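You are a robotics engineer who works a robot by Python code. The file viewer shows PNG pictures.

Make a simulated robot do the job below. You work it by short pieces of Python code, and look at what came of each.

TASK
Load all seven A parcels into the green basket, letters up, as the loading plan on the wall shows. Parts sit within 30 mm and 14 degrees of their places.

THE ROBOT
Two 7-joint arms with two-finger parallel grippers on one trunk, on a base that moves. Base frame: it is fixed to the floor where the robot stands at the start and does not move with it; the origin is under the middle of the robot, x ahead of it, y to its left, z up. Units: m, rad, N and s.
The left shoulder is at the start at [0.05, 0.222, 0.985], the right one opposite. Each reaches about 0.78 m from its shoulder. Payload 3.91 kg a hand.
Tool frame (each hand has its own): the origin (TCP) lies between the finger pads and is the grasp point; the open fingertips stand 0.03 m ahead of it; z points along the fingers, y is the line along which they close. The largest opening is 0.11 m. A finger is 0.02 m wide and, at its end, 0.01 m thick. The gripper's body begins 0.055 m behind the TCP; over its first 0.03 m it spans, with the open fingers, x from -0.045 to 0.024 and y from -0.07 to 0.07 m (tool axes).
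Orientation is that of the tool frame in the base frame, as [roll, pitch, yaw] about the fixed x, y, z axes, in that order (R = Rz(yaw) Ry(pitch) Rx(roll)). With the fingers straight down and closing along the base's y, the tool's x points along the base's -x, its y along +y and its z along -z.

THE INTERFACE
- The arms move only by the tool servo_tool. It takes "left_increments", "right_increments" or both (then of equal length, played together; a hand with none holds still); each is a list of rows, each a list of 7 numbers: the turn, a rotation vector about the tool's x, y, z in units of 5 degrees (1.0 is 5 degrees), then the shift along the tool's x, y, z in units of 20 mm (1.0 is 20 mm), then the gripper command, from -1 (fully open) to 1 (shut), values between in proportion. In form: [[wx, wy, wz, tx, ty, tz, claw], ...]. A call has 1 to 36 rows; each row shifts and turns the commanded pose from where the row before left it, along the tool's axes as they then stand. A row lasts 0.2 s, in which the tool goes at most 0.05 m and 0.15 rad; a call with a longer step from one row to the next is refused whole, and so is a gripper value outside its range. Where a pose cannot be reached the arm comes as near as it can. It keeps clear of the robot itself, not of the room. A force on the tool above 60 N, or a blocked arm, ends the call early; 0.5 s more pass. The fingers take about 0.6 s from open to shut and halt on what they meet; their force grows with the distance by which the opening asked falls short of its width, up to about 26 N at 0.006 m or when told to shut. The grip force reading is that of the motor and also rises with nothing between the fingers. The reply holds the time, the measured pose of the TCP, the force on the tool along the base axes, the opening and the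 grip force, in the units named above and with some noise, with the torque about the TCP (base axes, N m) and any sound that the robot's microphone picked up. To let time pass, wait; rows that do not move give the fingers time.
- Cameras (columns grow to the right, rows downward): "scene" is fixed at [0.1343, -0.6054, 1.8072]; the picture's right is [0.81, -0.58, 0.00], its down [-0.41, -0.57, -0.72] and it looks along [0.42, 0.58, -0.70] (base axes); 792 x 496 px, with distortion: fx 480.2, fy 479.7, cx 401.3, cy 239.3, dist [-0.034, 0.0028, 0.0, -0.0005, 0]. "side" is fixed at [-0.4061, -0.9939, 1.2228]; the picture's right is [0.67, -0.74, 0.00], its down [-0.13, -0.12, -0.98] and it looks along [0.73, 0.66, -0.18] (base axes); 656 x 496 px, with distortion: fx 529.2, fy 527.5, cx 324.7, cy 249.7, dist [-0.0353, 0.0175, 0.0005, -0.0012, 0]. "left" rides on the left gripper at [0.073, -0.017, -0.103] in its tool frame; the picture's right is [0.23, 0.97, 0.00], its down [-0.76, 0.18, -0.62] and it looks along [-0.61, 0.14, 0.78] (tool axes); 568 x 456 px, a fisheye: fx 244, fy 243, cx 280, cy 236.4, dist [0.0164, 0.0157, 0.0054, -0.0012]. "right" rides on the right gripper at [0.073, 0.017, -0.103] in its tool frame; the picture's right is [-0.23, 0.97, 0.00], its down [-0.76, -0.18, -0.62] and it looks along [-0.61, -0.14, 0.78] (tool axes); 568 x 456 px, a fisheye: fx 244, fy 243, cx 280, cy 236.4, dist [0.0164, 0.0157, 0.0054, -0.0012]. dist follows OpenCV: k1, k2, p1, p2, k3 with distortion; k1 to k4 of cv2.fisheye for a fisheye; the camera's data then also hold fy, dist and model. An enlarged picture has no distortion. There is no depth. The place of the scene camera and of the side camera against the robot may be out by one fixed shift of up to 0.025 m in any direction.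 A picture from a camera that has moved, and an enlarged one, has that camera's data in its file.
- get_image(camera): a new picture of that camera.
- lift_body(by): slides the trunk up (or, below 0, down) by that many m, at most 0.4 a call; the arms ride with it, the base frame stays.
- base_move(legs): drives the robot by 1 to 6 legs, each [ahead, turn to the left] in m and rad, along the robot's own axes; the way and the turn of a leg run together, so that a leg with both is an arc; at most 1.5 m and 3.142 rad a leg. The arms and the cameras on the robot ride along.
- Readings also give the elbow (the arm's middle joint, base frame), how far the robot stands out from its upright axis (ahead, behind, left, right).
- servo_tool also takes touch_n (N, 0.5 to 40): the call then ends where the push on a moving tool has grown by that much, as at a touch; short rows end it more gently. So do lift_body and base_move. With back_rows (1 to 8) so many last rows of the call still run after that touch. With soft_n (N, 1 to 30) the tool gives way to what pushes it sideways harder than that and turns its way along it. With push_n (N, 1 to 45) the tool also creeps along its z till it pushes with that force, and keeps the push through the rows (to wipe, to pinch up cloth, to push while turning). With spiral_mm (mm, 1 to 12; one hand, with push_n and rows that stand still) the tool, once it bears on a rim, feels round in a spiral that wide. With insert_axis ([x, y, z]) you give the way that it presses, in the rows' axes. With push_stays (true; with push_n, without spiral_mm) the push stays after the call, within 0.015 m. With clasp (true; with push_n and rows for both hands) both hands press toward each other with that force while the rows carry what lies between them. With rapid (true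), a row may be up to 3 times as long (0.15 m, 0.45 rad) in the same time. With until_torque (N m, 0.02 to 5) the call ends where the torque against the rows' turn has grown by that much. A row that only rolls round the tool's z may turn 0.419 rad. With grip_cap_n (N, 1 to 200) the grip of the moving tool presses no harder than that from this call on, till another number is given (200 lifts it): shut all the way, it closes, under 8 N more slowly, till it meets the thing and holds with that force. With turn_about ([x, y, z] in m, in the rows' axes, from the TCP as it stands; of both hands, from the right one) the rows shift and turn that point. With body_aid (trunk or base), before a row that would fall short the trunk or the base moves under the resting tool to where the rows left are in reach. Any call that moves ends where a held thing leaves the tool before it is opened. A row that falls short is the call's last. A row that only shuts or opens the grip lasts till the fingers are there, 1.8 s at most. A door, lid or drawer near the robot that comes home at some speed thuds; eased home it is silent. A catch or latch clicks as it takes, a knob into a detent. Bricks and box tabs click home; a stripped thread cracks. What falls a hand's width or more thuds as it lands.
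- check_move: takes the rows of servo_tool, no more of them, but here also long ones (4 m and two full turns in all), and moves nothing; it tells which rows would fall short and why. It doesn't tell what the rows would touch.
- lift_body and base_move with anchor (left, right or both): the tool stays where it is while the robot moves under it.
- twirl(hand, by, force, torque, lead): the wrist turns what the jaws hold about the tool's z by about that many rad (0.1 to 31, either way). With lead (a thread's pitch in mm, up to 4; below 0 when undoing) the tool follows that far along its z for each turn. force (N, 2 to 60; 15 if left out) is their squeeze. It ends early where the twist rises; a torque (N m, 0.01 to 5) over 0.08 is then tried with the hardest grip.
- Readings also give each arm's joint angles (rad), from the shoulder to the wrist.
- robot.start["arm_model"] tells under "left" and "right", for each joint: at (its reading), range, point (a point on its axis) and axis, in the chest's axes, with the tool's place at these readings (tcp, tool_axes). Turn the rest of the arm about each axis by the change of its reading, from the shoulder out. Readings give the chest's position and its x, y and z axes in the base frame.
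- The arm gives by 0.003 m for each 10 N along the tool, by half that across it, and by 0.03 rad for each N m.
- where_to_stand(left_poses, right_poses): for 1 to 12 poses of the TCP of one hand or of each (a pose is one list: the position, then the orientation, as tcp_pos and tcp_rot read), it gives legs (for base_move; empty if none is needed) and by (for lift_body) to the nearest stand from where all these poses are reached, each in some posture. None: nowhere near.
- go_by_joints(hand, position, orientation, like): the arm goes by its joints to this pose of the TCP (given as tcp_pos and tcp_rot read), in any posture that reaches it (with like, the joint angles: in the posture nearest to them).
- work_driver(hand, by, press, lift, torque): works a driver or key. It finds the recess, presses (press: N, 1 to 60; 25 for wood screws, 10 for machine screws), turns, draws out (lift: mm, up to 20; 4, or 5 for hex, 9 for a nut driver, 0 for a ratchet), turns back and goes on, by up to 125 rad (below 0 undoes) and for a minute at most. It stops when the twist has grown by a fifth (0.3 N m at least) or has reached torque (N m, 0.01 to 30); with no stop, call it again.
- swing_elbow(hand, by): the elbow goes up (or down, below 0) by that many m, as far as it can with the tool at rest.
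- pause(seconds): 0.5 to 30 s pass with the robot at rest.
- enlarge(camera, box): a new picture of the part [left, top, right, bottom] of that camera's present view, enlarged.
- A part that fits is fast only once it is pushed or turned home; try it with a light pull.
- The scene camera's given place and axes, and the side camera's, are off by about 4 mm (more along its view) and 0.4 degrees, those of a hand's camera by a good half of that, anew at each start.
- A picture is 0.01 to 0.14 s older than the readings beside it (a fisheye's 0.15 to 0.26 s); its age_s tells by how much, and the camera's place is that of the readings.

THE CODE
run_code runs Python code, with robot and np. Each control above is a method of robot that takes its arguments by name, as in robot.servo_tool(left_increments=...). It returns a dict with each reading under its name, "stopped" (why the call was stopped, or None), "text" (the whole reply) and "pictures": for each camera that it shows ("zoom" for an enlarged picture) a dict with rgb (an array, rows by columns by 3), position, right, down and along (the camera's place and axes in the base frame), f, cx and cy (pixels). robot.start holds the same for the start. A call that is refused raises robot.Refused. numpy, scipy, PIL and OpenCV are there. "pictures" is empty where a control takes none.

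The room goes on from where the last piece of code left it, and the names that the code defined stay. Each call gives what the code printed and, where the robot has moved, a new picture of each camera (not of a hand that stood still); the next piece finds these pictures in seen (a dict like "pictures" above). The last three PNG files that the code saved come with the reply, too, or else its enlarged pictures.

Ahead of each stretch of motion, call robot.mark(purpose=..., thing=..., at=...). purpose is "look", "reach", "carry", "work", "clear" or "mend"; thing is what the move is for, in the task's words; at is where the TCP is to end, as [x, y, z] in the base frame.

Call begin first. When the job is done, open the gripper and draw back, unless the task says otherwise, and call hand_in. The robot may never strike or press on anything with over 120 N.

Request:
begin()

```text
The code runs in /workdir/runs/start0.
time: 0.0
left_tcp_pos: [0.4047, 0.251, 1.0174]
left_tcp_rot: [-3.141, -0.001, -3.14]
left_force: [0.4, -0.4, -0.4]
left_torque: [0.01, 0.03, 0.02]
left_finger_gap: 0.11
left_gripper_force: 0.1
left_joint angles: [2.033, 0.895, -1.44, 1.689, -1.196, 2.011, -2.241]
left_elbow: [0.2292, 0.4436, 1.0776]
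right_tcp_pos: [0.3773, -0.1427, 1.0347]
right_tcp_rot: [3.14, 0.001, 3.141]
right_force: [0.0, -0.5, 0.5]
right_torque: [0.03, -0.03, 0.03]
right_finger_gap: 0.1101
right_gripper_force: 0.1
right_joint angles: [1.993, 0.623, -1.295, 1.716, -1.115, 2.011, -1.895]
right_elbow: [0.2772, -0.3803, 1.0921]
trunk travel left (down, up): [-0.227, 0.255]
robot x, y, heading: [-0.0002, 0.0028, 0.003]
stands out: [0.452, 0.293, 0.508, 0.448]
chest position: [-0.0004, 0.0009, 0.9857]
chest axes: [[1.0, 0.0, 0.0], [0.0, 1.0, 0.0], [0.0, 0.0, 1.0]]
at 0 s; pictures: scene, right, left, side
```

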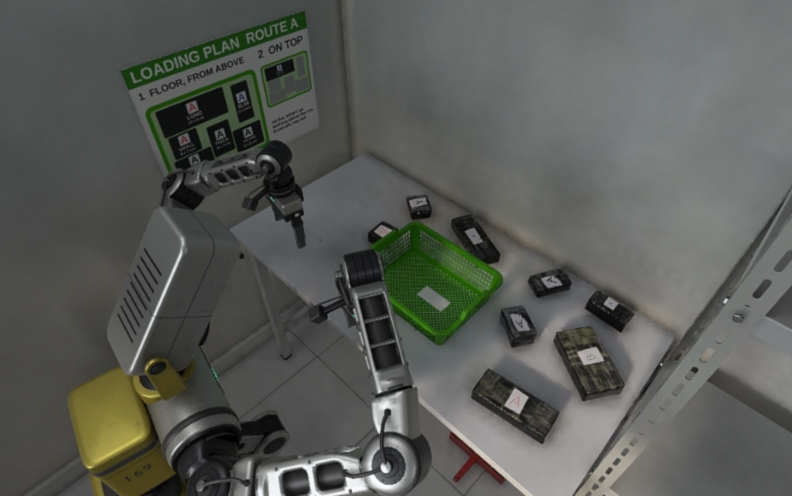

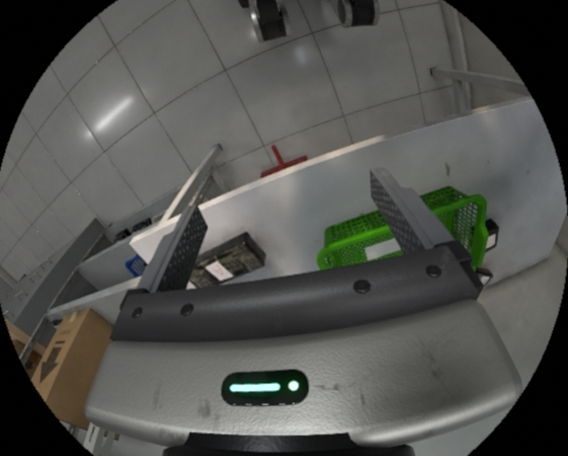

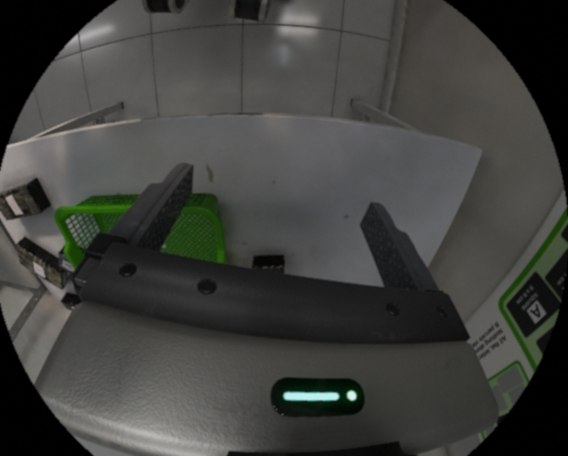

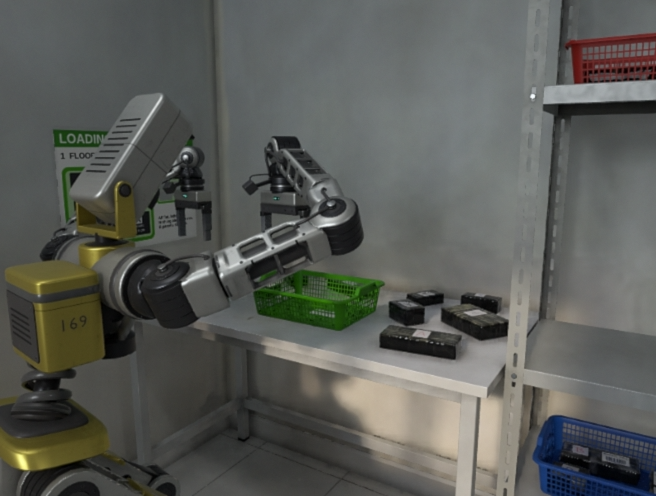

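```python
from PIL import Image
import cv2
print(robot.start.keys())
print(robot.start['arm_model'])
for k,v in robot.start['pictures'].items(): print(k,{a:b for a,b in v.items() if a!='rgb'})
def zoom(cam,box,name):
    r=robot.enlarge(camera=cam,box=box)
    p=r['pictures']['zoom']
    Image.fromarray(p['rgb']).save(name)
    print(name,p['rgb'].shape,{a:b for a,b in p.items() if a!='rgb'})
    return p
zplan=zoom('scene',[110,0,330,190],'plan.png')
z1=zoom('scene',[350,180,520,350],'z1.png')
z2=zoom('scene',[460,255,650,450],'z2.png')
```

```text
dict_keys(['stopped', 'text', 'time', 'left_tcp_pos', 'left_tcp_rot', 'left_force', 'left_torque', 'left_finger_gap', 'left_gripper_force', 'left_joint angles', 'left_elbow', 'right_tcp_pos', 'right_tcp_rot', 'right_force', 'right_torque', 'right_finger_gap', 'right_gripper_force', 'right_joint angles', 'right_elbow', 'trunk travel left (down, up)', 'robot x, y, heading', 'stands out', 'chest position', 'chest axes', 'pictures', 'arm_model'])
{'left': {'at': [2.03261, 0.895, -1.43972, 1.69, -1.1952, 2.00992, -2.24153], 'range': [[-1.15192, 2.96706], [-0.40143, 2.56563], [-2.56563, 2.56563], [0.03491, 2.51327], [-2.86234, 2.86234], [-2.00713, 2.00713], [-3.00197, 3.00197]], 'point': [[0.05, 0.1578, 0.0], [0.05, 0.2222, 0.0], [0.1, 0.2919, 0.0249], [0.2293, 0.442, 0.0922], [0.2939, 0.3907, 0.138], [0.4041, 0.252, 0.2213], [0.4041, 0.2519, 0.1663]], 'axis': [[0.0, -1.0, 0.0], [-0.4456, 0.0, 0.8952], [-0.56, -0.7802, -0.2788], [0.5331, -0.0818, -0.8421], [-0.5631, 0.7086, -0.4253], [0.783, 0.622, -0.0003], [0.0001, 0.0003, 1.0]], 'slides': [False, False, False, False, False, False, False], 'tcp': [0.4041, 0.2519, 0.0313], 'tool_axes': [[-1.0, -0.0005, 0.0001], [-0.0005, 1.0, -0.0003], [-0.0001, -0.0003, -1.0]]}, 'right': {'at':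 [1.99334, 0.62221, -1.29503, 1.71566, -1.11474, 2.00992, -1.8956], 'range': [[-1.15192, 2.96706], [-0.40143, 2.56563], [-2.56563, 2.56563], [0.03491, 2.51327], [-2.86234, 2.86234], [-2.00713, 2.00713], [-3.00197, 3.00197]], 'point': [[0.05, -0.1578, 0.0], [0.05, -0.2222, 0.0], [0.1162, -0.2743, 0.0297], [0.2785, -0.3801, 0.1087], [0.321, -0.3103, 0.1559], [0.3775, -0.1423, 0.2392], [0.3775, -0.1423, 0.1842]], 'axis': [[0.0, -1.0, 0.0], [0.4101, 0.0, -0.9121], [0.7411, -0.5829, 0.3332], [-0.5393, -0.2212, 0.8125], [0.2888, 0.8578, 0.4252], [-0.9477, 0.3191, -0.0001], [0.0001, 0.0, -1.0]], 'slides': [False, False, False, False, False, False, False], 'tcp': [0.3776, -0.1423, 0.0492], 'tool_axes': [[-1.0, -0.0001, -0.0001], [-0.0001, 1.0, 0.0], [0.0001, 0.0, -1.0]]}}
scene {'position': array([ 0.1343, -0.6054,  1.8072]), 'right': array([ 0.8135, -0.5815,  0.    ]), 'down': array([-0.4061, -0.5681, -0.7158]), 'along': array([ 0.4162,  0.5823, -0.6983]), 'f': 480.2, 'cx': 401.3, 'cy': 239.3, 'fy': 479.7, 'dist': array([-0.034 ,  0.0028,  0.    , -0.0005,  0.    ]), 'model': 'radial', 'age_s': 0.08}
right {'position': array([ 0.3039, -0.1255,  1.1368]), 'right': array([ 2.264e-01,  9.741e-01, -2.000e-04]), 'down': array([ 0.7633, -0.1773,  0.6213]), 'along': array([ 0.6051, -0.1407, -0.7836]), 'f': 244.0, 'cx': 280.0, 'cy': 236.4, 'fy': 243.0, 'dist': array([ 0.0164,  0.0157,  0.0054, -0.0012]), 'model': 'fisheye', 'age_s': 0.238}
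left {'position': array([0.3319, 0.2351, 1.1199]), 'right': array([-2.281e-01,  9.736e-01,  1.000e-04]), 'down': array([0.7622, 0.1786, 0.6223]), 'along': array([ 0.6058,  0.142 , -0.7828]), 'f': 244.0, 'cx': 280.0, 'cy': 236.4, 'fy': 243.0, 'dist': array([ 0.0164,  0.0157,  0.0054, -0.0012]), 'model': 'fisheye', 'age_s': 0.246}
side {'position': array([-0.4061, -0.9939,  1.2228]), 'right': array([ 0.6743, -0.7384,  0.    ]), 'down': array([-0.1349, -0.1232, -0.9832]), 'along': array([ 0.726 ,  0.663 , -0.1827]), 'f': 529.2, 'cx': 324.7, 'cy': 249.7, 'fy': 527.5, 'dist': array([-0.0353,  0.0175,  0.0005, -0.0012,  0.    ]), 'model': 'radial', 'age_s': 0.107}
plan.png (498, 792, 3) {'position': array([ 0.1343, -0.6054,  1.8072]), 'right': array([ 0.8135, -0.5815,  0.    ]), 'down': array([-0.4061, -0.5681, -0.7158]), 'along': array([ 0.4162,  0.5823, -0.6983]), 'f': 1226.5, 'cx': 866.4, 'cy': 624.2, 'age_s': 0.08}
z1.png (498, 792, 3) {'position': array([ 0.1343, -0.6054,  1.8072]), 'right': array([ 0.8135, -0.5815,  0.    ]), 'down': array([-0.4061, -0.5681, -0.7158]), 'along': array([ 0.4162,  0.5823, -0.6983]), 'f': 1400.8, 'cx': 296.9, 'cy': 173.5, 'age_s': 0.08}
z2.png (498, 792, 3) {'position': array([ 0.1343, -0.6054,  1.8072]), 'right': array([ 0.8135, -0.5815,  0.    ]), 'down': array([-0.4061, -0.5681, -0.7158]), 'along': array([ 0.4162,  0.5823, -0.6983]), 'f': 1204.3, 'cx': 5.1, 'cy': -39.5, 'age_s': 0.08}
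at 0 s; pictures: plan.png, z1.png, z2.png
```

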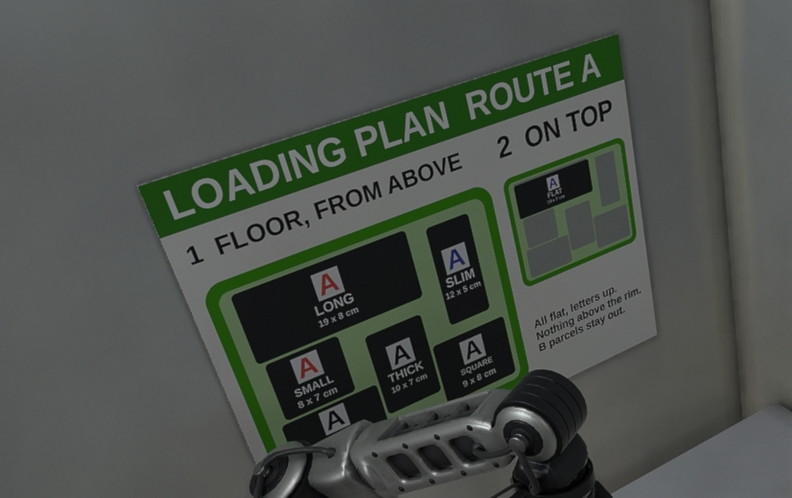

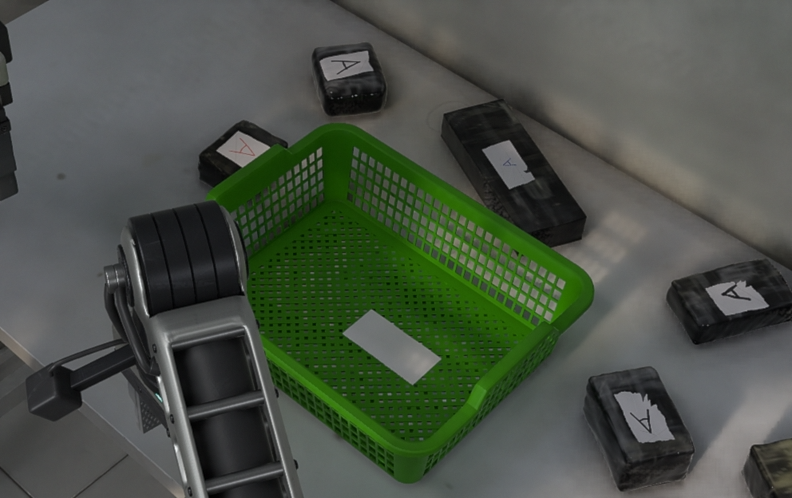

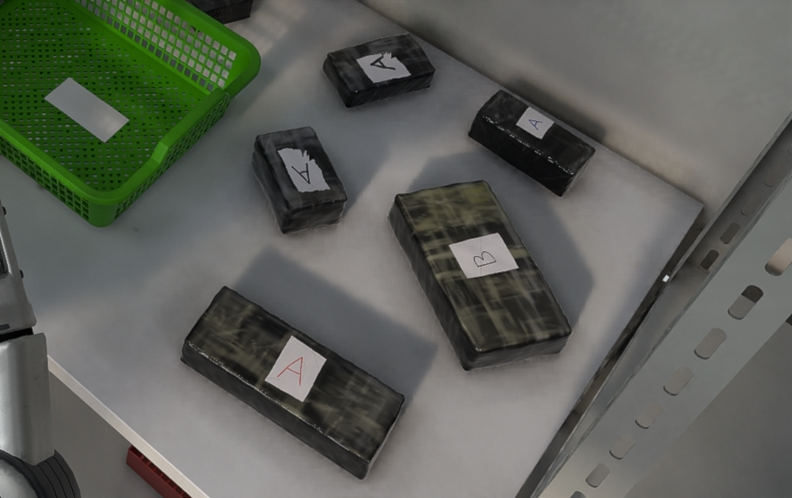

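```python
zp1=zoom('scene',[140,65,280,180],'plan1.png')
zp2=zoom('scene',[250,45,330,145],'plan2.png')
zp3=zoom('left',[470,200,568,440],'plan3.png')
```

```text
plan1.png (498, 792, 3) {'position': array([ 0.1343, -0.6054,  1.8072]), 'right': array([ 0.8135, -0.5815,  0.    ]), 'down': array([-0.4061, -0.5681, -0.7158]), 'along': array([ 0.4162,  0.5823, -0.6983]), 'f': 2036.7, 'cx': 1215.4, 'cy': 750.5, 'age_s': 0.08}
plan2.png (498, 792, 3) {'position': array([ 0.1343, -0.6054,  1.8072]), 'right': array([ 0.8135, -0.5815,  0.    ]), 'down': array([-0.4061, -0.5681, -0.7158]), 'along': array([ 0.4162,  0.5823, -0.6983]), 'f': 2354.7, 'cx': 944.9, 'cy': 961.8, 'age_s': 0.08}
plan3.png (568, 568, 3) {'position': array([0.3319, 0.2351, 1.1199]), 'right': array([-2.281e-01,  9.736e-01,  1.000e-04]), 'down': array([0.7622, 0.1786, 0.6223]), 'along': array([ 0.6058,  0.142 , -0.7828]), 'f': 132.4, 'cx': 283.8, 'cy': 283.8, 'age_s': 0.246}
at 0 s; pictures: plan1.png, plan2.png, plan3.png
```

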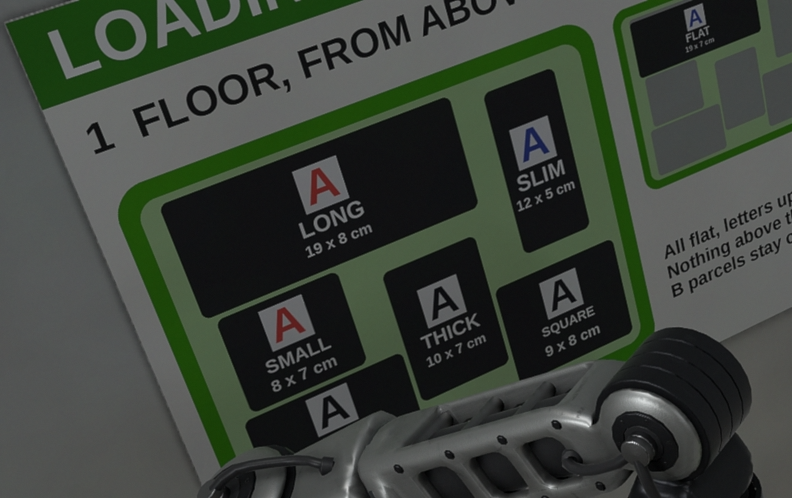

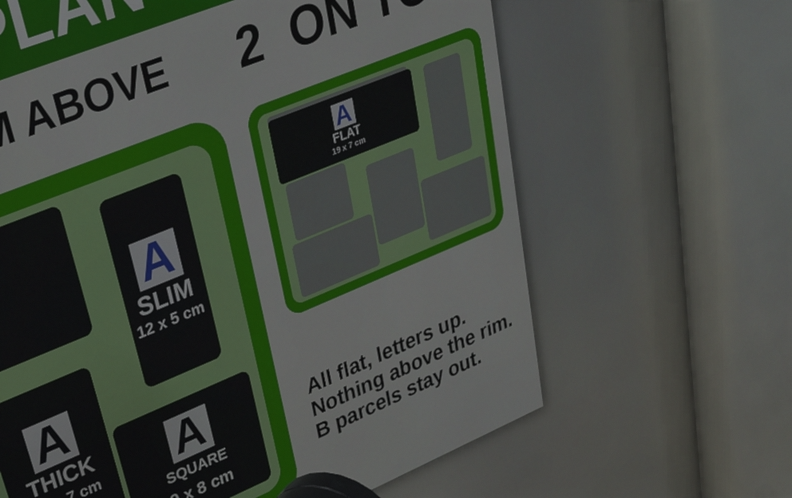

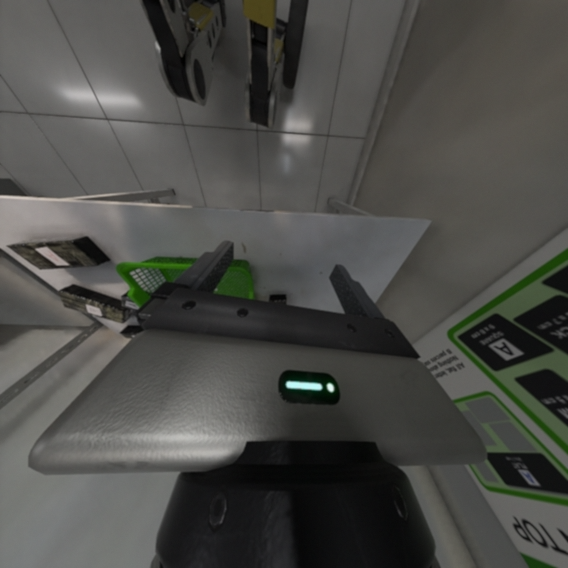

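```python
from scipy.spatial.transform import Rotation as Rot
from scipy.optimize import least_squares
def camR(p): return np.array([p['right'],p['down'],p['along']],float)
def K(p): return np.array([[p['f'],0,p['cx']],[0,p.get('fy',p['f']),p['cy']],[0,0,1.]])
def proj(p,X):
    X=np.atleast_2d(np.array(X,float)); Xc=(X-p['position'])@camR(p).T
    m=p.get('model')
    if m=='fisheye':
        r=np.hypot(Xc[:,0],Xc[:,1]); th=np.arctan2(r,Xc[:,2]); k=p['dist']
        td=th*(1+k[0]*th**2+k[1]*th**4+k[2]*th**6+k[3]*th**8)
        s=td/np.maximum(r,1e-12)
        return np.c_[p['f']*Xc[:,0]*s+p['cx'],p['fy']*Xc[:,1]*s+p['cy']]
    if m=='radial':
        return cv2.projectPoints(Xc,np.zeros(3),np.zeros(3),K(p),np.array(p['dist']))[0][:,0]
    return np.c_[p['f']*Xc[:,0]/Xc[:,2]+p['cx'],p.get('fy',p['f'])*Xc[:,1]/Xc[:,2]+p['cy']]
def ray(p,uv):
    uv=np.array(uv,float); m=p.get('model')
    if m=='fisheye':
        x=(uv[0]-p['cx'])/p['f']; y=(uv[1]-p['cy'])/p['fy']; td=np.hypot(x,y); th=td;k=p['dist']
        for _ in range(30):
            f=th*(1+k[0]*th**2+k[1]*th**4+k[2]*th**6+k[3]*th**8)-td
            d=1+3*k[0]*th**2+5*k[1]*th**4+7*k[2]*th**6+9*k[3]*th**8
            th-=f/d
        d=np.array([np.sin(th)*x/td,np.sin(th)*y/td,np.cos(th)])
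    elif m=='radial':
        xy=cv2.undistortPoints(uv.reshape(1,1,2),K(p),np.array(p['dist']))[0,0]; d=np.r_[xy,1]
    else: d=np.array([(uv[0]-p['cx'])/p['f'],(uv[1]-p['cy'])/p.get('fy',p['f']),1])
    d=camR(p).T@d; return d/np.linalg.norm(d)
def onplane(p,uv,z,ax=2):
    d=ray(p,uv); o=np.array(p['position']); return o+d*(z-o[ax])/d[ax]
def tri(obs):
    A=np.zeros((3,3));b=np.zeros(3)
    for p,uv in obs:
        d=ray(p,uv);M=np.eye(3)-np.outer(d,d);A+=M;b+=M@p['position']
    X=np.linalg.solve(A,b)
    return X,[np.linalg.norm(np.cross(X-p['position'],ray(p,uv))) for p,uv in obs]
P0=robot.start['pictures']
s1=zoom('side',[245,255,395,345],'s1.png')
s2=zoom('side',[370,275,520,370],'s2.png')
s3=zoom('side',[170,270,550,420],'s3.png')
```

```text
s1.png (502, 656, 3) {'position': array([-0.4061, -0.9939,  1.2228]), 'right': array([ 0.6743, -0.7384,  0.    ]), 'down': array([-0.1349, -0.1232, -0.9832]), 'along': array([ 0.726 ,  0.663 , -0.1827]), 'f': 2310.6, 'cx': 348.4, 'cy': 30.1, 'age_s': 0.107}
s2.png (502, 656, 3) {'position': array([-0.4061, -0.9939,  1.2228]), 'right': array([ 0.6743, -0.7384,  0.    ]), 'down': array([-0.1349, -0.1232, -0.9832]), 'along': array([ 0.726 ,  0.663 , -0.1827]), 'f': 2291.6, 'cx': -196.3, 'cy': -67.2, 'age_s': 0.107}
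s3.png (502, 656, 3) {'position': array([-0.4061, -0.9939,  1.2228]), 'right': array([ 0.6743, -0.7384,  0.    ]), 'down': array([-0.1349, -0.1232, -0.9832]), 'along': array([ 0.726 ,  0.663 , -0.1827]), 'f': 906.3, 'cx': 266.0, 'cy': 85.6, 'age_s': 0.107}
at 0 s; pictures: s1.png, s2.png, s3.png
```

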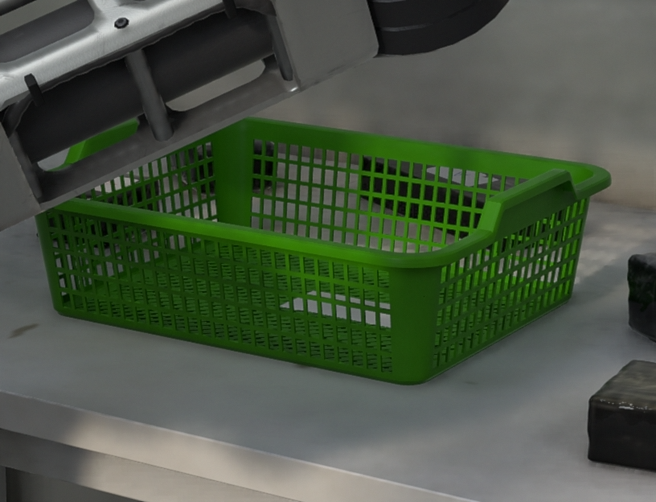

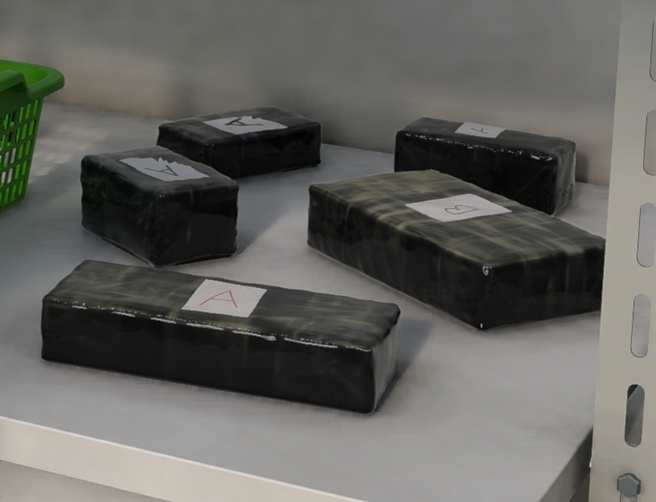

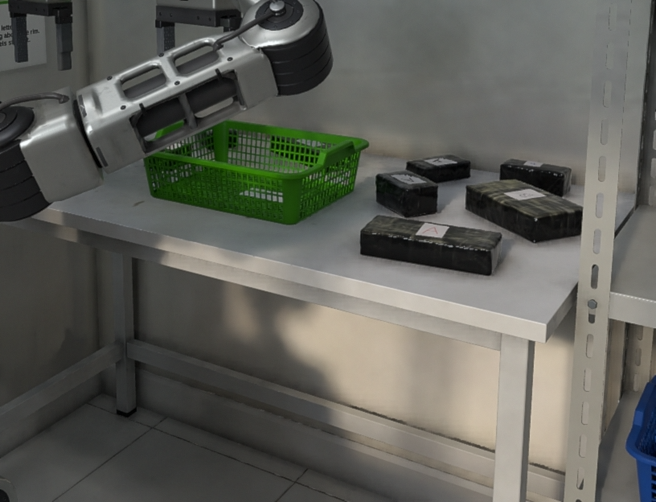

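```python
g1=zoom('scene',[250,180,350,260],'g1.png')
g2=zoom('side',[160,170,250,250],'g2.png')
g3=zoom('side',[240,165,330,245],'g3.png')
def toolR(rot): return Rot.from_euler('xyz',rot).as_matrix()
def tips(st,h):
    R=toolR(st[h+'_tcp_rot']);p=np.array(st[h+'_tcp_pos']);g=st[h+'_finger_gap']/2
    return np.array([p+R@np.array([x,s*y,0.03]) for s in(1,-1) for x,y in((0.01,g),(-0.01,g),(-0.01,g+.01),(0.01,g+.01))])
def draw(p,pts,name,col=(255,0,0),gain=1.5,lines=None):
    im=np.clip(p['rgb'].astype(float)*gain,0,255).astype(np.uint8).copy()
    if pts is not None and len(pts):
        for u in proj(p,pts): cv2.circle(im,(int(round(u[0])),int(round(u[1]))),2,col,-1)
    for L in lines or []:
        L=np.array(L)
        LL=np.concatenate([np.linspace(L[i],L[i+1],12) for i in range(len(L)-1)])
        cv2.polylines(im,[np.round(proj(p,LL)*16).astype(np.int32)],False,col,1,cv2.LINE_AA,4)
    Image.fromarray(im).save(name)
T=np.r_[tips(robot.start,'left'),tips(robot.start,'right')]
for g,n in((g1,'g1.png'),(g2,'g2.png'),(g3,'g3.png')):
    draw(g,T,n); print(proj(g,T).round(1))
```

```text
g1.png (498, 792, 3) {'position': array([ 0.1343, -0.6054,  1.8072]), 'right': array([ 0.8135, -0.5815,  0.    ]), 'down': array([-0.4061, -0.5681, -0.7158]), 'along': array([ 0.4162,  0.5823, -0.6983]), 'f': 2977.9, 'cx': 1026.0, 'cy': 369.4, 'age_s': 0.08}
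g2.png (502, 656, 3) {'position': array([-0.4061, -0.9939,  1.2228]), 'right': array([ 0.6743, -0.7384,  0.    ]), 'down': array([-0.1349, -0.1232, -0.9832]), 'along': array([ 0.726 ,  0.663 , -0.1827]), 'f': 3295.4, 'cx': 1075.0, 'cy': 499.5, 'age_s': 0.107}
g3.png (502, 656, 3) {'position': array([-0.4061, -0.9939,  1.2228]), 'right': array([ 0.6743, -0.7384,  0.    ]), 'down': array([-0.1349, -0.1232, -0.9832]), 'along': array([ 0.726 ,  0.663 , -0.1827]), 'f': 3302.2, 'cx': 575.9, 'cy': 531.1, 'age_s': 0.107}
[[ 243.8  279.4]
 [ 288.8  260.2]
 [ 278.2  246.9]
 [ 233.3  265.9]
 [ 366.5  436.2]
 [ 413.2  414.8]
 [ 425.2  429.7]
 [ 378.4  451.4]
 [ 679.7  945.7]
 [ 732.8  915.7]
 [ 716.8  895. ]
 [ 663.8  924.6]
 [ 867.8 1195.6]
 [ 922.9 1161.2]
 [ 941.5 1185.2]
 [ 886.2 1220.1]]
[[143.8 418.1]
 [182.4 413. ]
 [170.2 410.7]
 [131.6 415.8]
 [285.5 445.3]
 [324.6 439.7]
 [338.3 442.3]
 [299.1 448. ]
 [670.2 495. ]
 [711.6 487.7]
 [693.7 484.4]
 [652.3 491.6]
 [881.2 534.8]
 [922.5 526.6]
 [943.  530.3]
 [901.7 538.7]]
[[-357.2  449.6]
 [-318.5  444.5]
 [-330.8  442.2]
 [-369.4  447.2]
 [-215.2  476.8]
 [-176.   471.2]
 [-162.3  473.8]
 [-201.6  479.5]
 [ 170.3  526.6]
 [ 211.8  519.3]
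 [ 193.8  516. ]
 [ 152.4  523.2]
 [ 381.7  566.5]
 [ 423.1  558.2]
 [ 443.7  562. ]
 [ 402.2  570.4]]
at 0 s; pictures: g1.png, g2.png, g3.png
```

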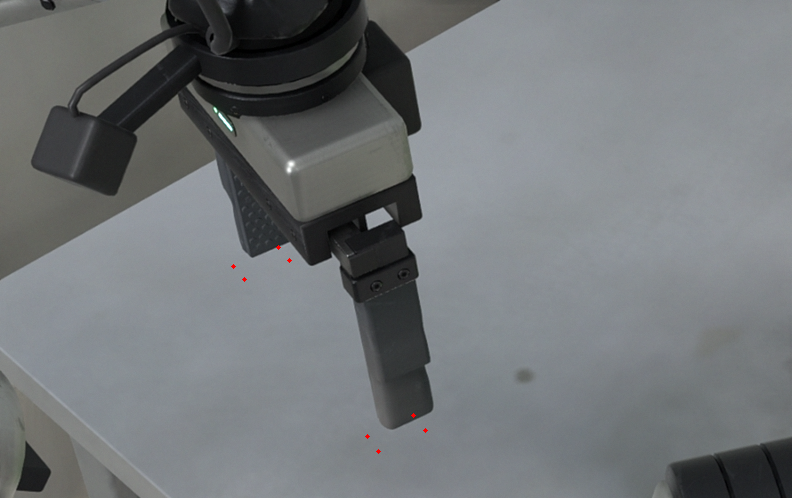

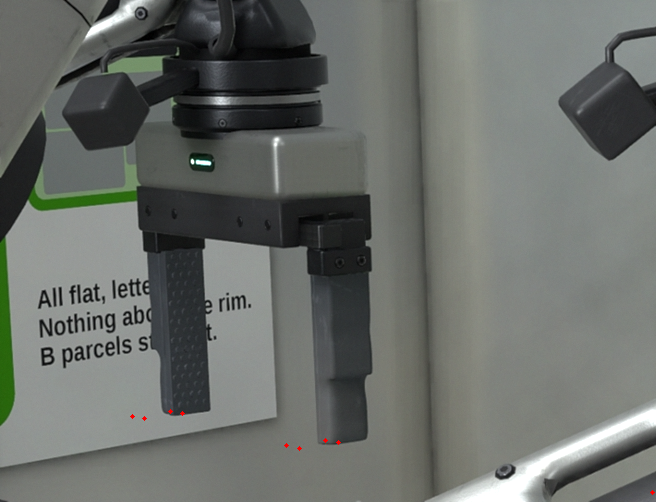

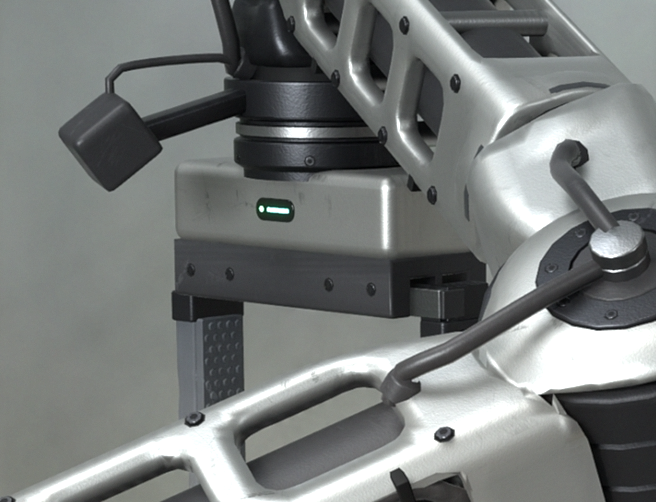

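```python
r1=zoom('right',[120,190,280,310],'r1.png')
r2=zoom('right',[310,150,510,290],'r2.png')
l1=zoom('left',[170,130,500,290],'l1.png')
```

```text
r1.png (568, 568, 3) {'position': array([ 0.3039, -0.1255,  1.1368]), 'right': array([ 2.264e-01,  9.741e-01, -2.000e-04]), 'down': array([ 0.7633, -0.1773,  0.6213]), 'along': array([ 0.6051, -0.1407, -0.7836]), 'f': 723.6, 'cx': 567.8, 'cy': 233.7, 'age_s': 0.238}
r2.png (568, 568, 3) {'position': array([ 0.3039, -0.1255,  1.1368]), 'right': array([ 2.264e-01,  9.741e-01, -2.000e-04]), 'down': array([ 0.7633, -0.1773,  0.6213]), 'along': array([ 0.6051, -0.1407, -0.7836]), 'f': 452.3, 'cx': -56.2, 'cy': 331.0, 'age_s': 0.238}
l1.png (568, 568, 3) {'position': array([0.3319, 0.2351, 1.1199]), 'right': array([-2.281e-01,  9.736e-01,  1.000e-04]), 'down': array([0.7622, 0.1786, 0.6223]), 'along': array([ 0.6058,  0.142 , -0.7828]), 'f': 310.6, 'cx': 159.9, 'cy': 336.0, 'age_s': 0.246}
at 0 s; pictures: r1.png, r2.png, l1.png
```

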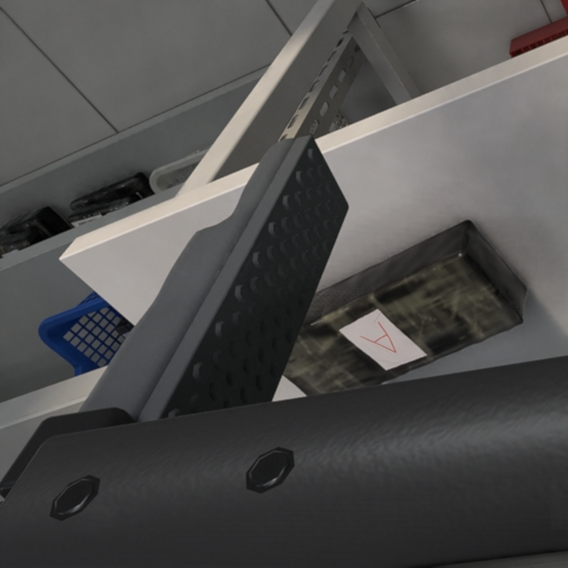

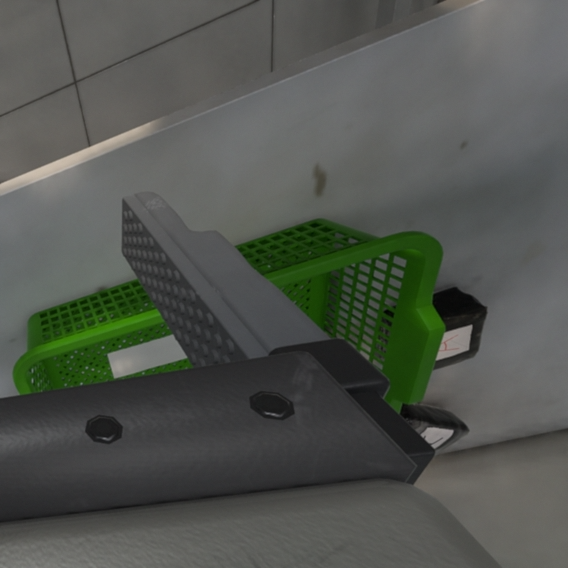

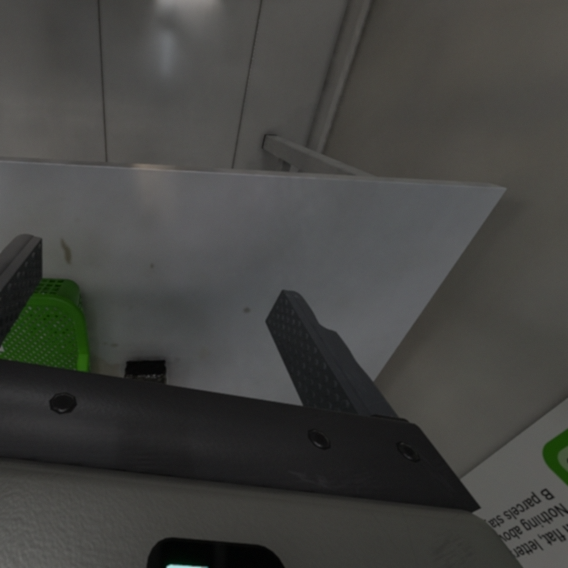

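```python
def zoomg(cam,box,name,gain=1.7,gamma=0.8):
    r=robot.enlarge(camera=cam,box=box); p=r['pictures']['zoom']
    Image.fromarray((np.clip(p['rgb']/255*gain,0,1)**gamma*255).astype(np.uint8)).save(name); return p
c1=zoomg('scene',[220,145,420,290],'c1.png')
c2=zoomg('scene',[370,215,510,350],'c2.png')
c3=zoomg('scene',[460,365,570,448],'c3.png')
```

```text
at 0 s; pictures: c1.png, c2.png, c3.png
```

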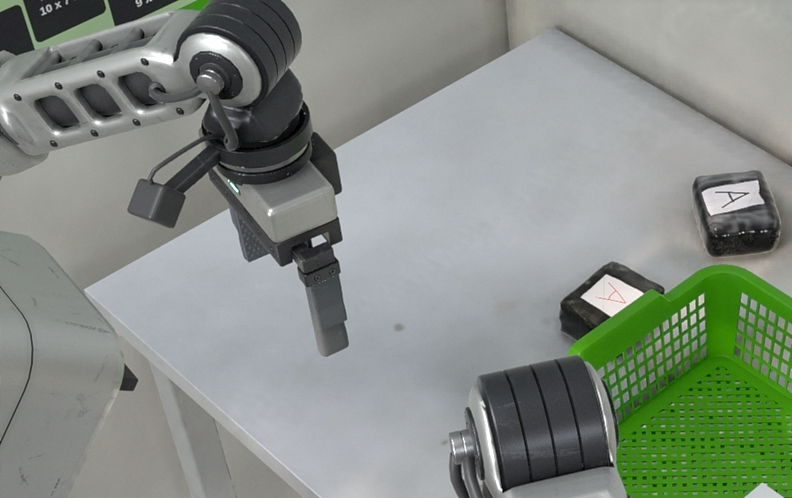

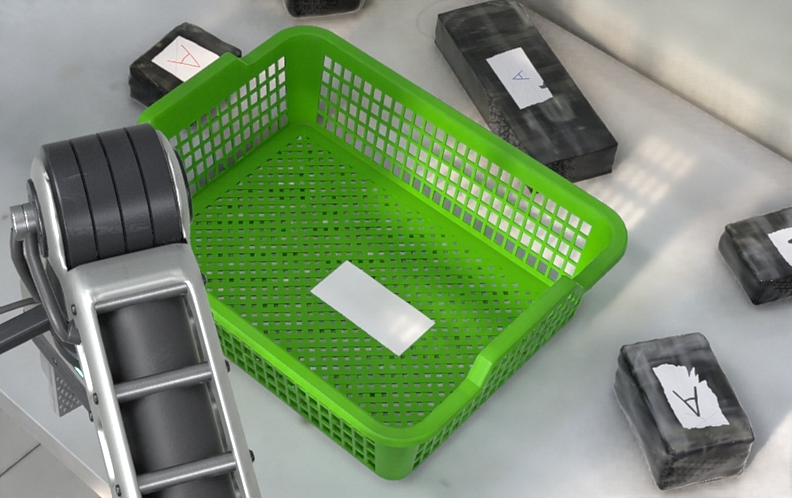

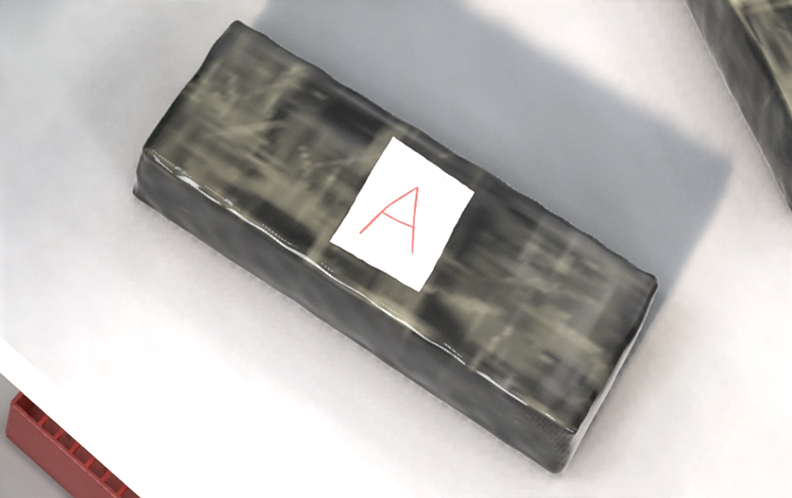

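```python
st=robot.start
CAL={c:np.zeros(6) for c in('scene','side','left','right')}  # shift & rotation in camera axes
def cor(p,c,cal=None):
    v=(cal or CAL)[c]; R=camR(p); q=dict(p)
    q['position']=np.array(p['position'])+R.T@v[:3]
    R2=Rot.from_rotvec(v[3:]).as_matrix()@R
    q['right'],q['down'],q['along']=R2; return q
feat={
'L1':[('scene',c3,(393,137)),('side',s2,(205,280)),('right',r1,(427,354))],
'L2':[('scene',c3,(474,192)),('side',s2,(267,289)),('right',r1,(386,370))],
'L3':[('scene',c3,(420,292)),('side',s2,(248,318)),('right',r1,(339,330))],
'L4':[('scene',c3,(331,241)),('side',s2,(182,309)),('right',r1,(377,309))],
'tFL':[('scene',c1,(84,290)),('left',l1,(506,189))],
'tFR':[('side',s3,(546,324)),('right',r1,(60,259))],
'tsp':[('scene',c1,(398.5,327.5)),('left',l1,(247,310))],
'tsp2':[('scene',c1,(445,441)),('left',l1,(152,265.5)),('right',r2,(464,145))],
'tst':[('side',s1,(23,331)),('left',l1,(66,251)),('right',r2,(319.5,179))],
'bl':[('scene',c2,(399,356)),('right',r2,(108,353))],
'B1':[('scene',z2,(449,246)),('side',s2,(405,204))],
'B2':[('scene',z2,(498,233)),('side',s2,(470,194))],
'B3':[('scene',z2,(518,267)),('side',s2,(512,211))],
'B4':[('scene',z2,(467,279)),('side',s2,(446,222))],
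'S1':[('scene',z2,(529,107)),('side',s2,(465,122))],
'S3':[('scene',z2,(541,139)),('side',s2,(494,138))],
}
known=[('scene',g1,(387,431),T[7]),('scene',g1,(435,410),T[6]),('scene',g1,(252,258),T[0]),
('side',g2,(172,415),T[0]),('side',g2,(210,411),T[1]),('side',g2,(329,445),T[7]),('side',g2,(367,440),T[6]),
('left',l1,(282,290),T[0]),('left',l1,(265,321),T[1]),('left',l1,(42,238),T[4]),('left',l1,(42,279),T[5]),
('right',r2,(122,198),T[8]),('right',r2,(122,253),T[9]),('right',r1,(313,136),T[12]),('right',r1,(349,207),T[13])]
cams=list(CAL)
def bundle(feat,known,verbose=True):
    names=list(feat)
    X0=np.array([tri([(p,uv) for c,p,uv in feat[n]])[0] for n in names])
    def res(x,show=False):
        cal={c:x[6*i:6*i+6] for i,c in enumerate(cams)}; sh=x[24:27]; zt=x[27]; X=x[28:].reshape(-1,3); r=[]
        for c in cams:
            if c in('scene','side'): r+=list((cal[c][:3]-camR(P0[c])@sh)/np.array([.003,.003,.005]))+list(cal[c][3:]/0.005)
            else: r+=list(cal[c][:3]/np.array([.0016,.0016,.003]))+list(cal[c][3:]/0.003)
        r+=list(sh/0.012)
        for n,Xi in zip(names,X):
            for c,p,uv in feat[n]:
                e=proj(cor(p,c,cal),Xi)[0]-uv; r+=list(e/1.0)
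                if show: print(n,c,e.round(1),Xi.round(4))
            if n[0]=='t': r.append((Xi[2]-zt)/0.0005)
        for c,p,uv,Xi in known:
            e=proj(cor(p,c,cal),Xi)[0]-uv; r+=list(e/(3.0 if c in('scene','side') else 4))
            if show: print('k',c,e.round(1))
        return np.array(r)
    s=least_squares(res,np.r_[np.zeros(27),0.72,X0.ravel()],x_scale=0.01)
    if verbose: res(s.x,True)
    sd=np.sqrt(np.diag(np.linalg.inv(s.jac.T@s.jac)))
    print(s.x[:24].reshape(4,6).round(4),s.x[24:28].round(4),sd[27],s.cost)
    return {c:s.x[6*i:6*i+6] for i,c in enumerate(cams)},s.x[27]
CAL,ZT=bundle(feat,known)
```

```text
L1 scene [-0.5 -0. ] [ 0.6571 -0.3131  0.7886]
L1 side [ 0.7 -0. ] [ 0.6571 -0.3131  0.7886]
L1 right [0.1 0.1] [ 0.6571 -0.3131  0.7886]
L2 scene [-0.1 -0.2] [ 0.6658 -0.3478  0.7891]
L2 side [0.1 0.1] [ 0.6658 -0.3478  0.7891]
L2 right [-0.2 -0.1] [ 0.6658 -0.3478  0.7891]
L3 scene [-0.1 -0. ] [ 0.6202 -0.3638  0.7885]
L3 side [ 0.2 -0.1] [ 0.6202 -0.3638  0.7885]
L3 right [ 0.  -0.1] [ 0.6202 -0.3638  0.7885]
L4 scene [0.  0.3] [ 0.6071 -0.3301  0.789 ]
L4 side [-0.1 -0.2] [ 0.6071 -0.3301  0.789 ]
L4 right [0.3 0.1] [ 0.6071 -0.3301  0.789 ]
tFL scene [0.2 0. ] [0.3316 0.6245 0.7493]
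tFL left [ 0.2 -0.1] [0.3316 0.6245 0.7493]
tFR side [-0.4 -0.2] [ 0.5451 -0.5527  0.7491]
tFR right [-0.3  0.3] [ 0.5451 -0.5527  0.7491]
tsp scene [-0.  -0.2] [0.5456 0.4099 0.7493]
tsp left [-0.2 -0.2] [0.5456 0.4099 0.7493]
tsp2 scene [0.3 0.7] [0.5106 0.2645 0.7493]
tsp2 left [0.1 0.6] [0.5106 0.2645 0.7493]
tsp2 right [ 0.4 -0.1] [0.5106 0.2645 0.7493]
tst side [-0.7  0.6] [0.515  0.156  0.7495]
tst left [ 0.1 -0. ] [0.515  0.156  0.7495]
tst right [-0.3  0.8] [0.515  0.156  0.7495]
bl scene [-0.  -0.2] [ 0.6765 -0.0238  0.7502]
bl right [-0.2 -0.2] [ 0.6765 -0.0238  0.7502]
B1 scene [0.1 0. ] [ 0.8439 -0.3371  0.7951]
B1 side [-0.1  0. ] [ 0.8439 -0.3371  0.7951]
B2 scene [-0. -0.] [ 0.8952 -0.3549  0.7935]
B2 side [ 0. -0.] [ 0.8952 -0.3549  0.7935]
B3 scene [0.2 0. ] [ 0.8803 -0.39    0.7932]
B3 side [-0.1  0. ] [ 0.8803 -0.39    0.7932]
B4 scene [1.2 0.3] [ 0.8308 -0.3709  0.7938]
B4 side [-0.8  0.1] [ 0.8308 -0.3709  0.7938]
S1 scene [-0.4 -0.1] [ 1.0478 -0.2748  0.7947]
S1 side [ 0.3 -0. ] [ 1.0478 -0.2748  0.7947]
S3 scene [-0.3 -0.1] [ 1.0229 -0.3087  0.7946]
S3 side [ 0.2 -0. ] [ 1.0229 -0.3087  0.7946]
k scene [ 1.  -0.5]
k scene [-0.2 -1.3]
k scene [-1.2  0.1]
k side [0.5 0.3]
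k side [ 0.9 -0.9]
k side [ 0.1 -0.5]
k side [ 1.1 -1.2]
k left [-3.7 -1.1]
k left [-4.4  0.9]
k left [ 0.3 -0. ]
k left [ 0.4 -0.3]
k right [-1.6 -1.7]
k right [-2.1  0.7]
k right [-1.1 -3.1]
k right [1.8 0.4]
[[-0.009   0.0011  0.0048  0.0066 -0.0037 -0.002 ]
 [-0.0096  0.0014  0.0031  0.0006  0.0027 -0.0026]
 [-0.0019  0.0004  0.003   0.0007  0.0003  0.0002]
 [-0.0018 -0.     -0.0002  0.0024  0.002  -0.0009]] [-0.0054  0.0075 -0.0027  0.7493] 0.0016976989353425778 10.673227204801174
at 0 s; pictures: none, as the robot has not moved
```

```python
c4=zoomg('scene',[355,185,445,255],'c4.png')
c5=zoomg('scene',[435,205,520,275],'c5.png')
c6=zoomg('scene',[490,262,645,355],'c6.png')
```

```text
at 0 s; pictures: c4.png, c5.png, c6.png
```

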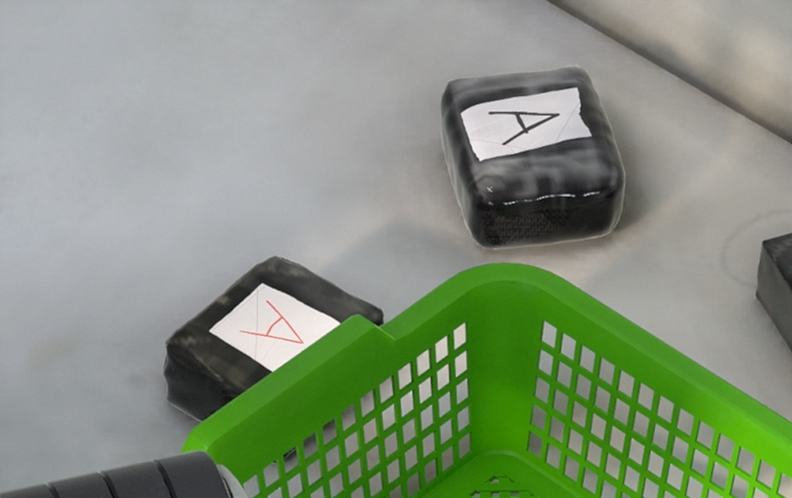

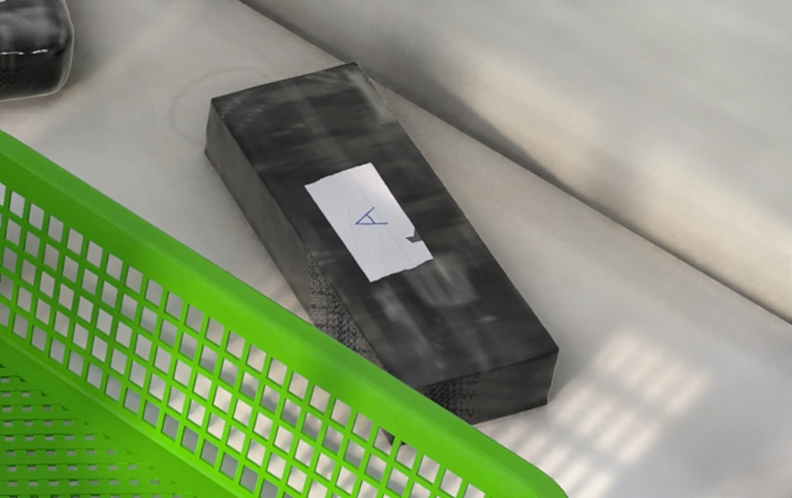

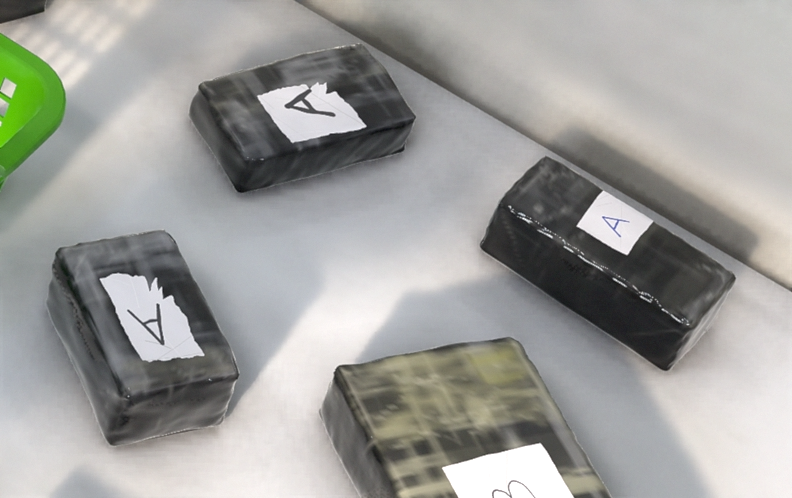

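```python
def boxpt(b,sl,sw,top,z0=None):
    z0=ZT if z0 is None else z0
    u=np.array([np.cos(b[2]),np.sin(b[2])]);v=np.array([-u[1],u[0]])
    return np.r_[b[:2]+u*sl*b[3]/2+v*sw*b[4]/2,z0+top*b[5]]
def boxlines(b,z0=None):
    c=[(1,1),(1,-1),(-1,-1),(-1,1),(1,1)]
    return [[boxpt(b,*k,t,z0) for k in c] for t in(0,1)]+[[boxpt(b,*k,0,z0),boxpt(b,*k,1,z0)] for k in c[:4]]
def fitbox(obs,b0):
    f=lambda b:np.concatenate([proj(cor(p,c),boxpt(b,*k))[0]-uv for c,p,k,uv in obs])
    s=least_squares(f,b0,x_scale=0.01); return s.x,np.abs(s.fun).max()
S='scene';D='side'
# u ~ +y => v ~ -x (near)
OB={
'LONG':([(S,c3,(1,-1,1),(237,19)),(S,c3,(-1,-1,1),(658,277)),(S,c3,(-1,1,1),(575,432)),(S,c3,(1,1,1),(143,150)),(S,c3,(1,1,0),(133,193)),(S,c3,(-1,1,0),(559,475)),
 (D,s2,(1,-1,1),(85,260)),(D,s2,(-1,-1,1),(400,305)),(D,s2,(-1,1,1),(373,349)),(D,s2,(1,1,1),(43,297)),(D,s2,(1,1,0),(42,360)),(D,s2,(-1,1,0),(373,414))],[.64,-.34,1.3,.19,.08,.04]),
'THICK':([(S,c6,(1,1,1),(55,248)),(S,c6,(1,-1,1),(171,229)),(S,c6,(-1,-1,1),(241,376)),(S,c6,(-1,1,1),(124,396)),(S,c6,(1,1,0),(46,303)),(S,c6,(-1,1,0),(110,447)),(S,c6,(-1,-1,0),(225,424)),
 (D,s2,(1,1,1),(81,156)),(D,s2,(1,-1,1),(158,146)),(D,s2,(-1,-1,1),(239,181)),(D,s2,(-1,1,1),(158,194)),(D,s2,(1,1,0),(82,226)),(D,s2,(-1,1,0),(157,267)),(D,s2,(-1,-1,0),(237,254))],[.8,-.2,1.1,.1,.07,.05]),
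'MID':([(S,c6,(-1,1,1),(198,83)),(S,c6,(1,1,1),(362,42)),(S,c6,(1,-1,1),(416,118)),(S,c6,(-1,-1,1),(246,161)),(S,c6,(-1,1,0),(189,113)),(S,c6,(-1,-1,0),(239,193)),(S,c6,(1,-1,0),(405,150)),
 (D,s2,(-1,1,1),(159,124)),(D,s2,(1,1,1),(265,106)),(D,s2,(1,-1,1),(322,122)),(D,s2,(1,-1,0),(321,165))],[1,-.15,-.4,.11,.06,.03]),
'SLIM':([(S,c6,(1,-1,1),(546,155)),(S,c6,(-1,-1,1),(737,277)),(S,c6,(-1,1,1),(690,327)),(S,c6,(1,1,1),(500,203)),(S,c6,(1,1,0),(480,247)),(S,c6,(-1,1,0),(667,371)),
 (D,s2,(1,-1,1),(423,117)),(D,s2,(-1,-1,1),(576,141)),(D,s2,(-1,1,1),(557,159)),(D,s2,(1,1,1),(396,133))],[1.03,-.3,1.6,.12,.05,.045]),
'FLAT':([(S,c5,(1,1,1),(211,98)),(S,c5,(1,-1,1),(355,62)),(S,c5,(-1,-1,1),(559,349)),(S,c5,(1,1,0),(205,152)),(S,c5,(-1,-1,0),(548,404)),(S,c5,(-1,1,0),(395,443))],[.95,.1,1.3,.19,.07,.03]),
'SQUARE':([(S,c4,(1,1,1),(442,82)),(S,c4,(1,-1,1),(584,63)),(S,c4,(-1,-1,1),(630,186)),(S,c4,(-1,1,1),(478,206)),(S,c4,(-1,1,0),(476,252)),(S,c4,(-1,-1,0),(619,234))],[.9,.33,1.,.09,.08,.035]),
'SMALL':([(S,c4,(1,1,1),(164,340)),(S,c4,(1,-1,1),(275,254)),(S,c4,(-1,-1,1),(385,310)),(S,c4,(1,1,0),(168,402))],[.72,.3,1.6,.07,.08,.035]),
}
BOX={}
for n,(o,b0) in OB.items():
    BOX[n],e=fitbox(o,b0); print(n,BOX[n].round(4),np.degrees(BOX[n][2]).round(1),round(e,1))
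LL=sum([boxlines(b) for b in BOX.values()],[])
draw(cor(r2,'right'),None,'a.png',lines=LL); draw(cor(l1,'left'),None,'b.png',lines=boxlines(BOX['SMALL']))
print('table BL',onplane(cor(c1,S),(555,28),ZT),'BR',onplane(cor(z2,S),(703,206),ZT))
print('handle',tri([(cor(c2,S),(565,275)),(cor(s1,D),(553,169))]),tri([(cor(c2,S),(478,353)),(cor(s1,D),(488,198))]))
print('handle base',tri([(cor(c2,S),(481,388)),(cor(s1,D),(494,234))]),tri([(cor(c2,S),(585,289)),(cor(s1,D),(577,190))]))
```

```text
LONG [ 0.6371 -0.336   1.8698  0.1824  0.0722  0.037 ] 107.1 2.9
THICK [ 0.7955 -0.1888  1.1638  0.0915  0.0613  0.0485] 66.7 4.5
MID [ 0.9827 -0.1326 -0.327   0.1035  0.0588  0.03  ] -18.7 3.7
SLIM [ 1.0323 -0.2978  1.6967  0.1096  0.0462  0.0411] 97.2 2.5
FLAT [0.9255 0.1203 1.2984 0.1901 0.0712 0.0324] 74.4 2.5
SQUARE [0.8809 0.3432 1.1272 0.0888 0.0687 0.029 ] 64.6 4.3
SMALL [0.707  0.2986 1.8416 0.062  0.0735 0.0369] 105.5 2.8
table BL [0.91925617 0.72638881 0.74928969] BR [ 1.12712135 -0.44730194  0.74928969]
handle (array([ 0.75767746, -0.09401165,  0.85555113]), [np.float64(0.0009006113903008178), np.float64(0.0009006113903007675)]) (array([ 0.66524231, -0.11203659,  0.85743866]), [np.float64(0.001169823112990614), np.float64(0.0011698231129903523)])
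handle base (array([ 0.65825639, -0.12410133,  0.83808298]), [np.float64(4.280978449083002e-05), np.float64(4.280978449069905e-05)]) (array([ 0.77043866, -0.10375905,  0.84069275]), [np.float64(0.0005797947177669803), np.float64(0.0005797947177669149)])
at 0 s; pictures: a.png, b.png
```

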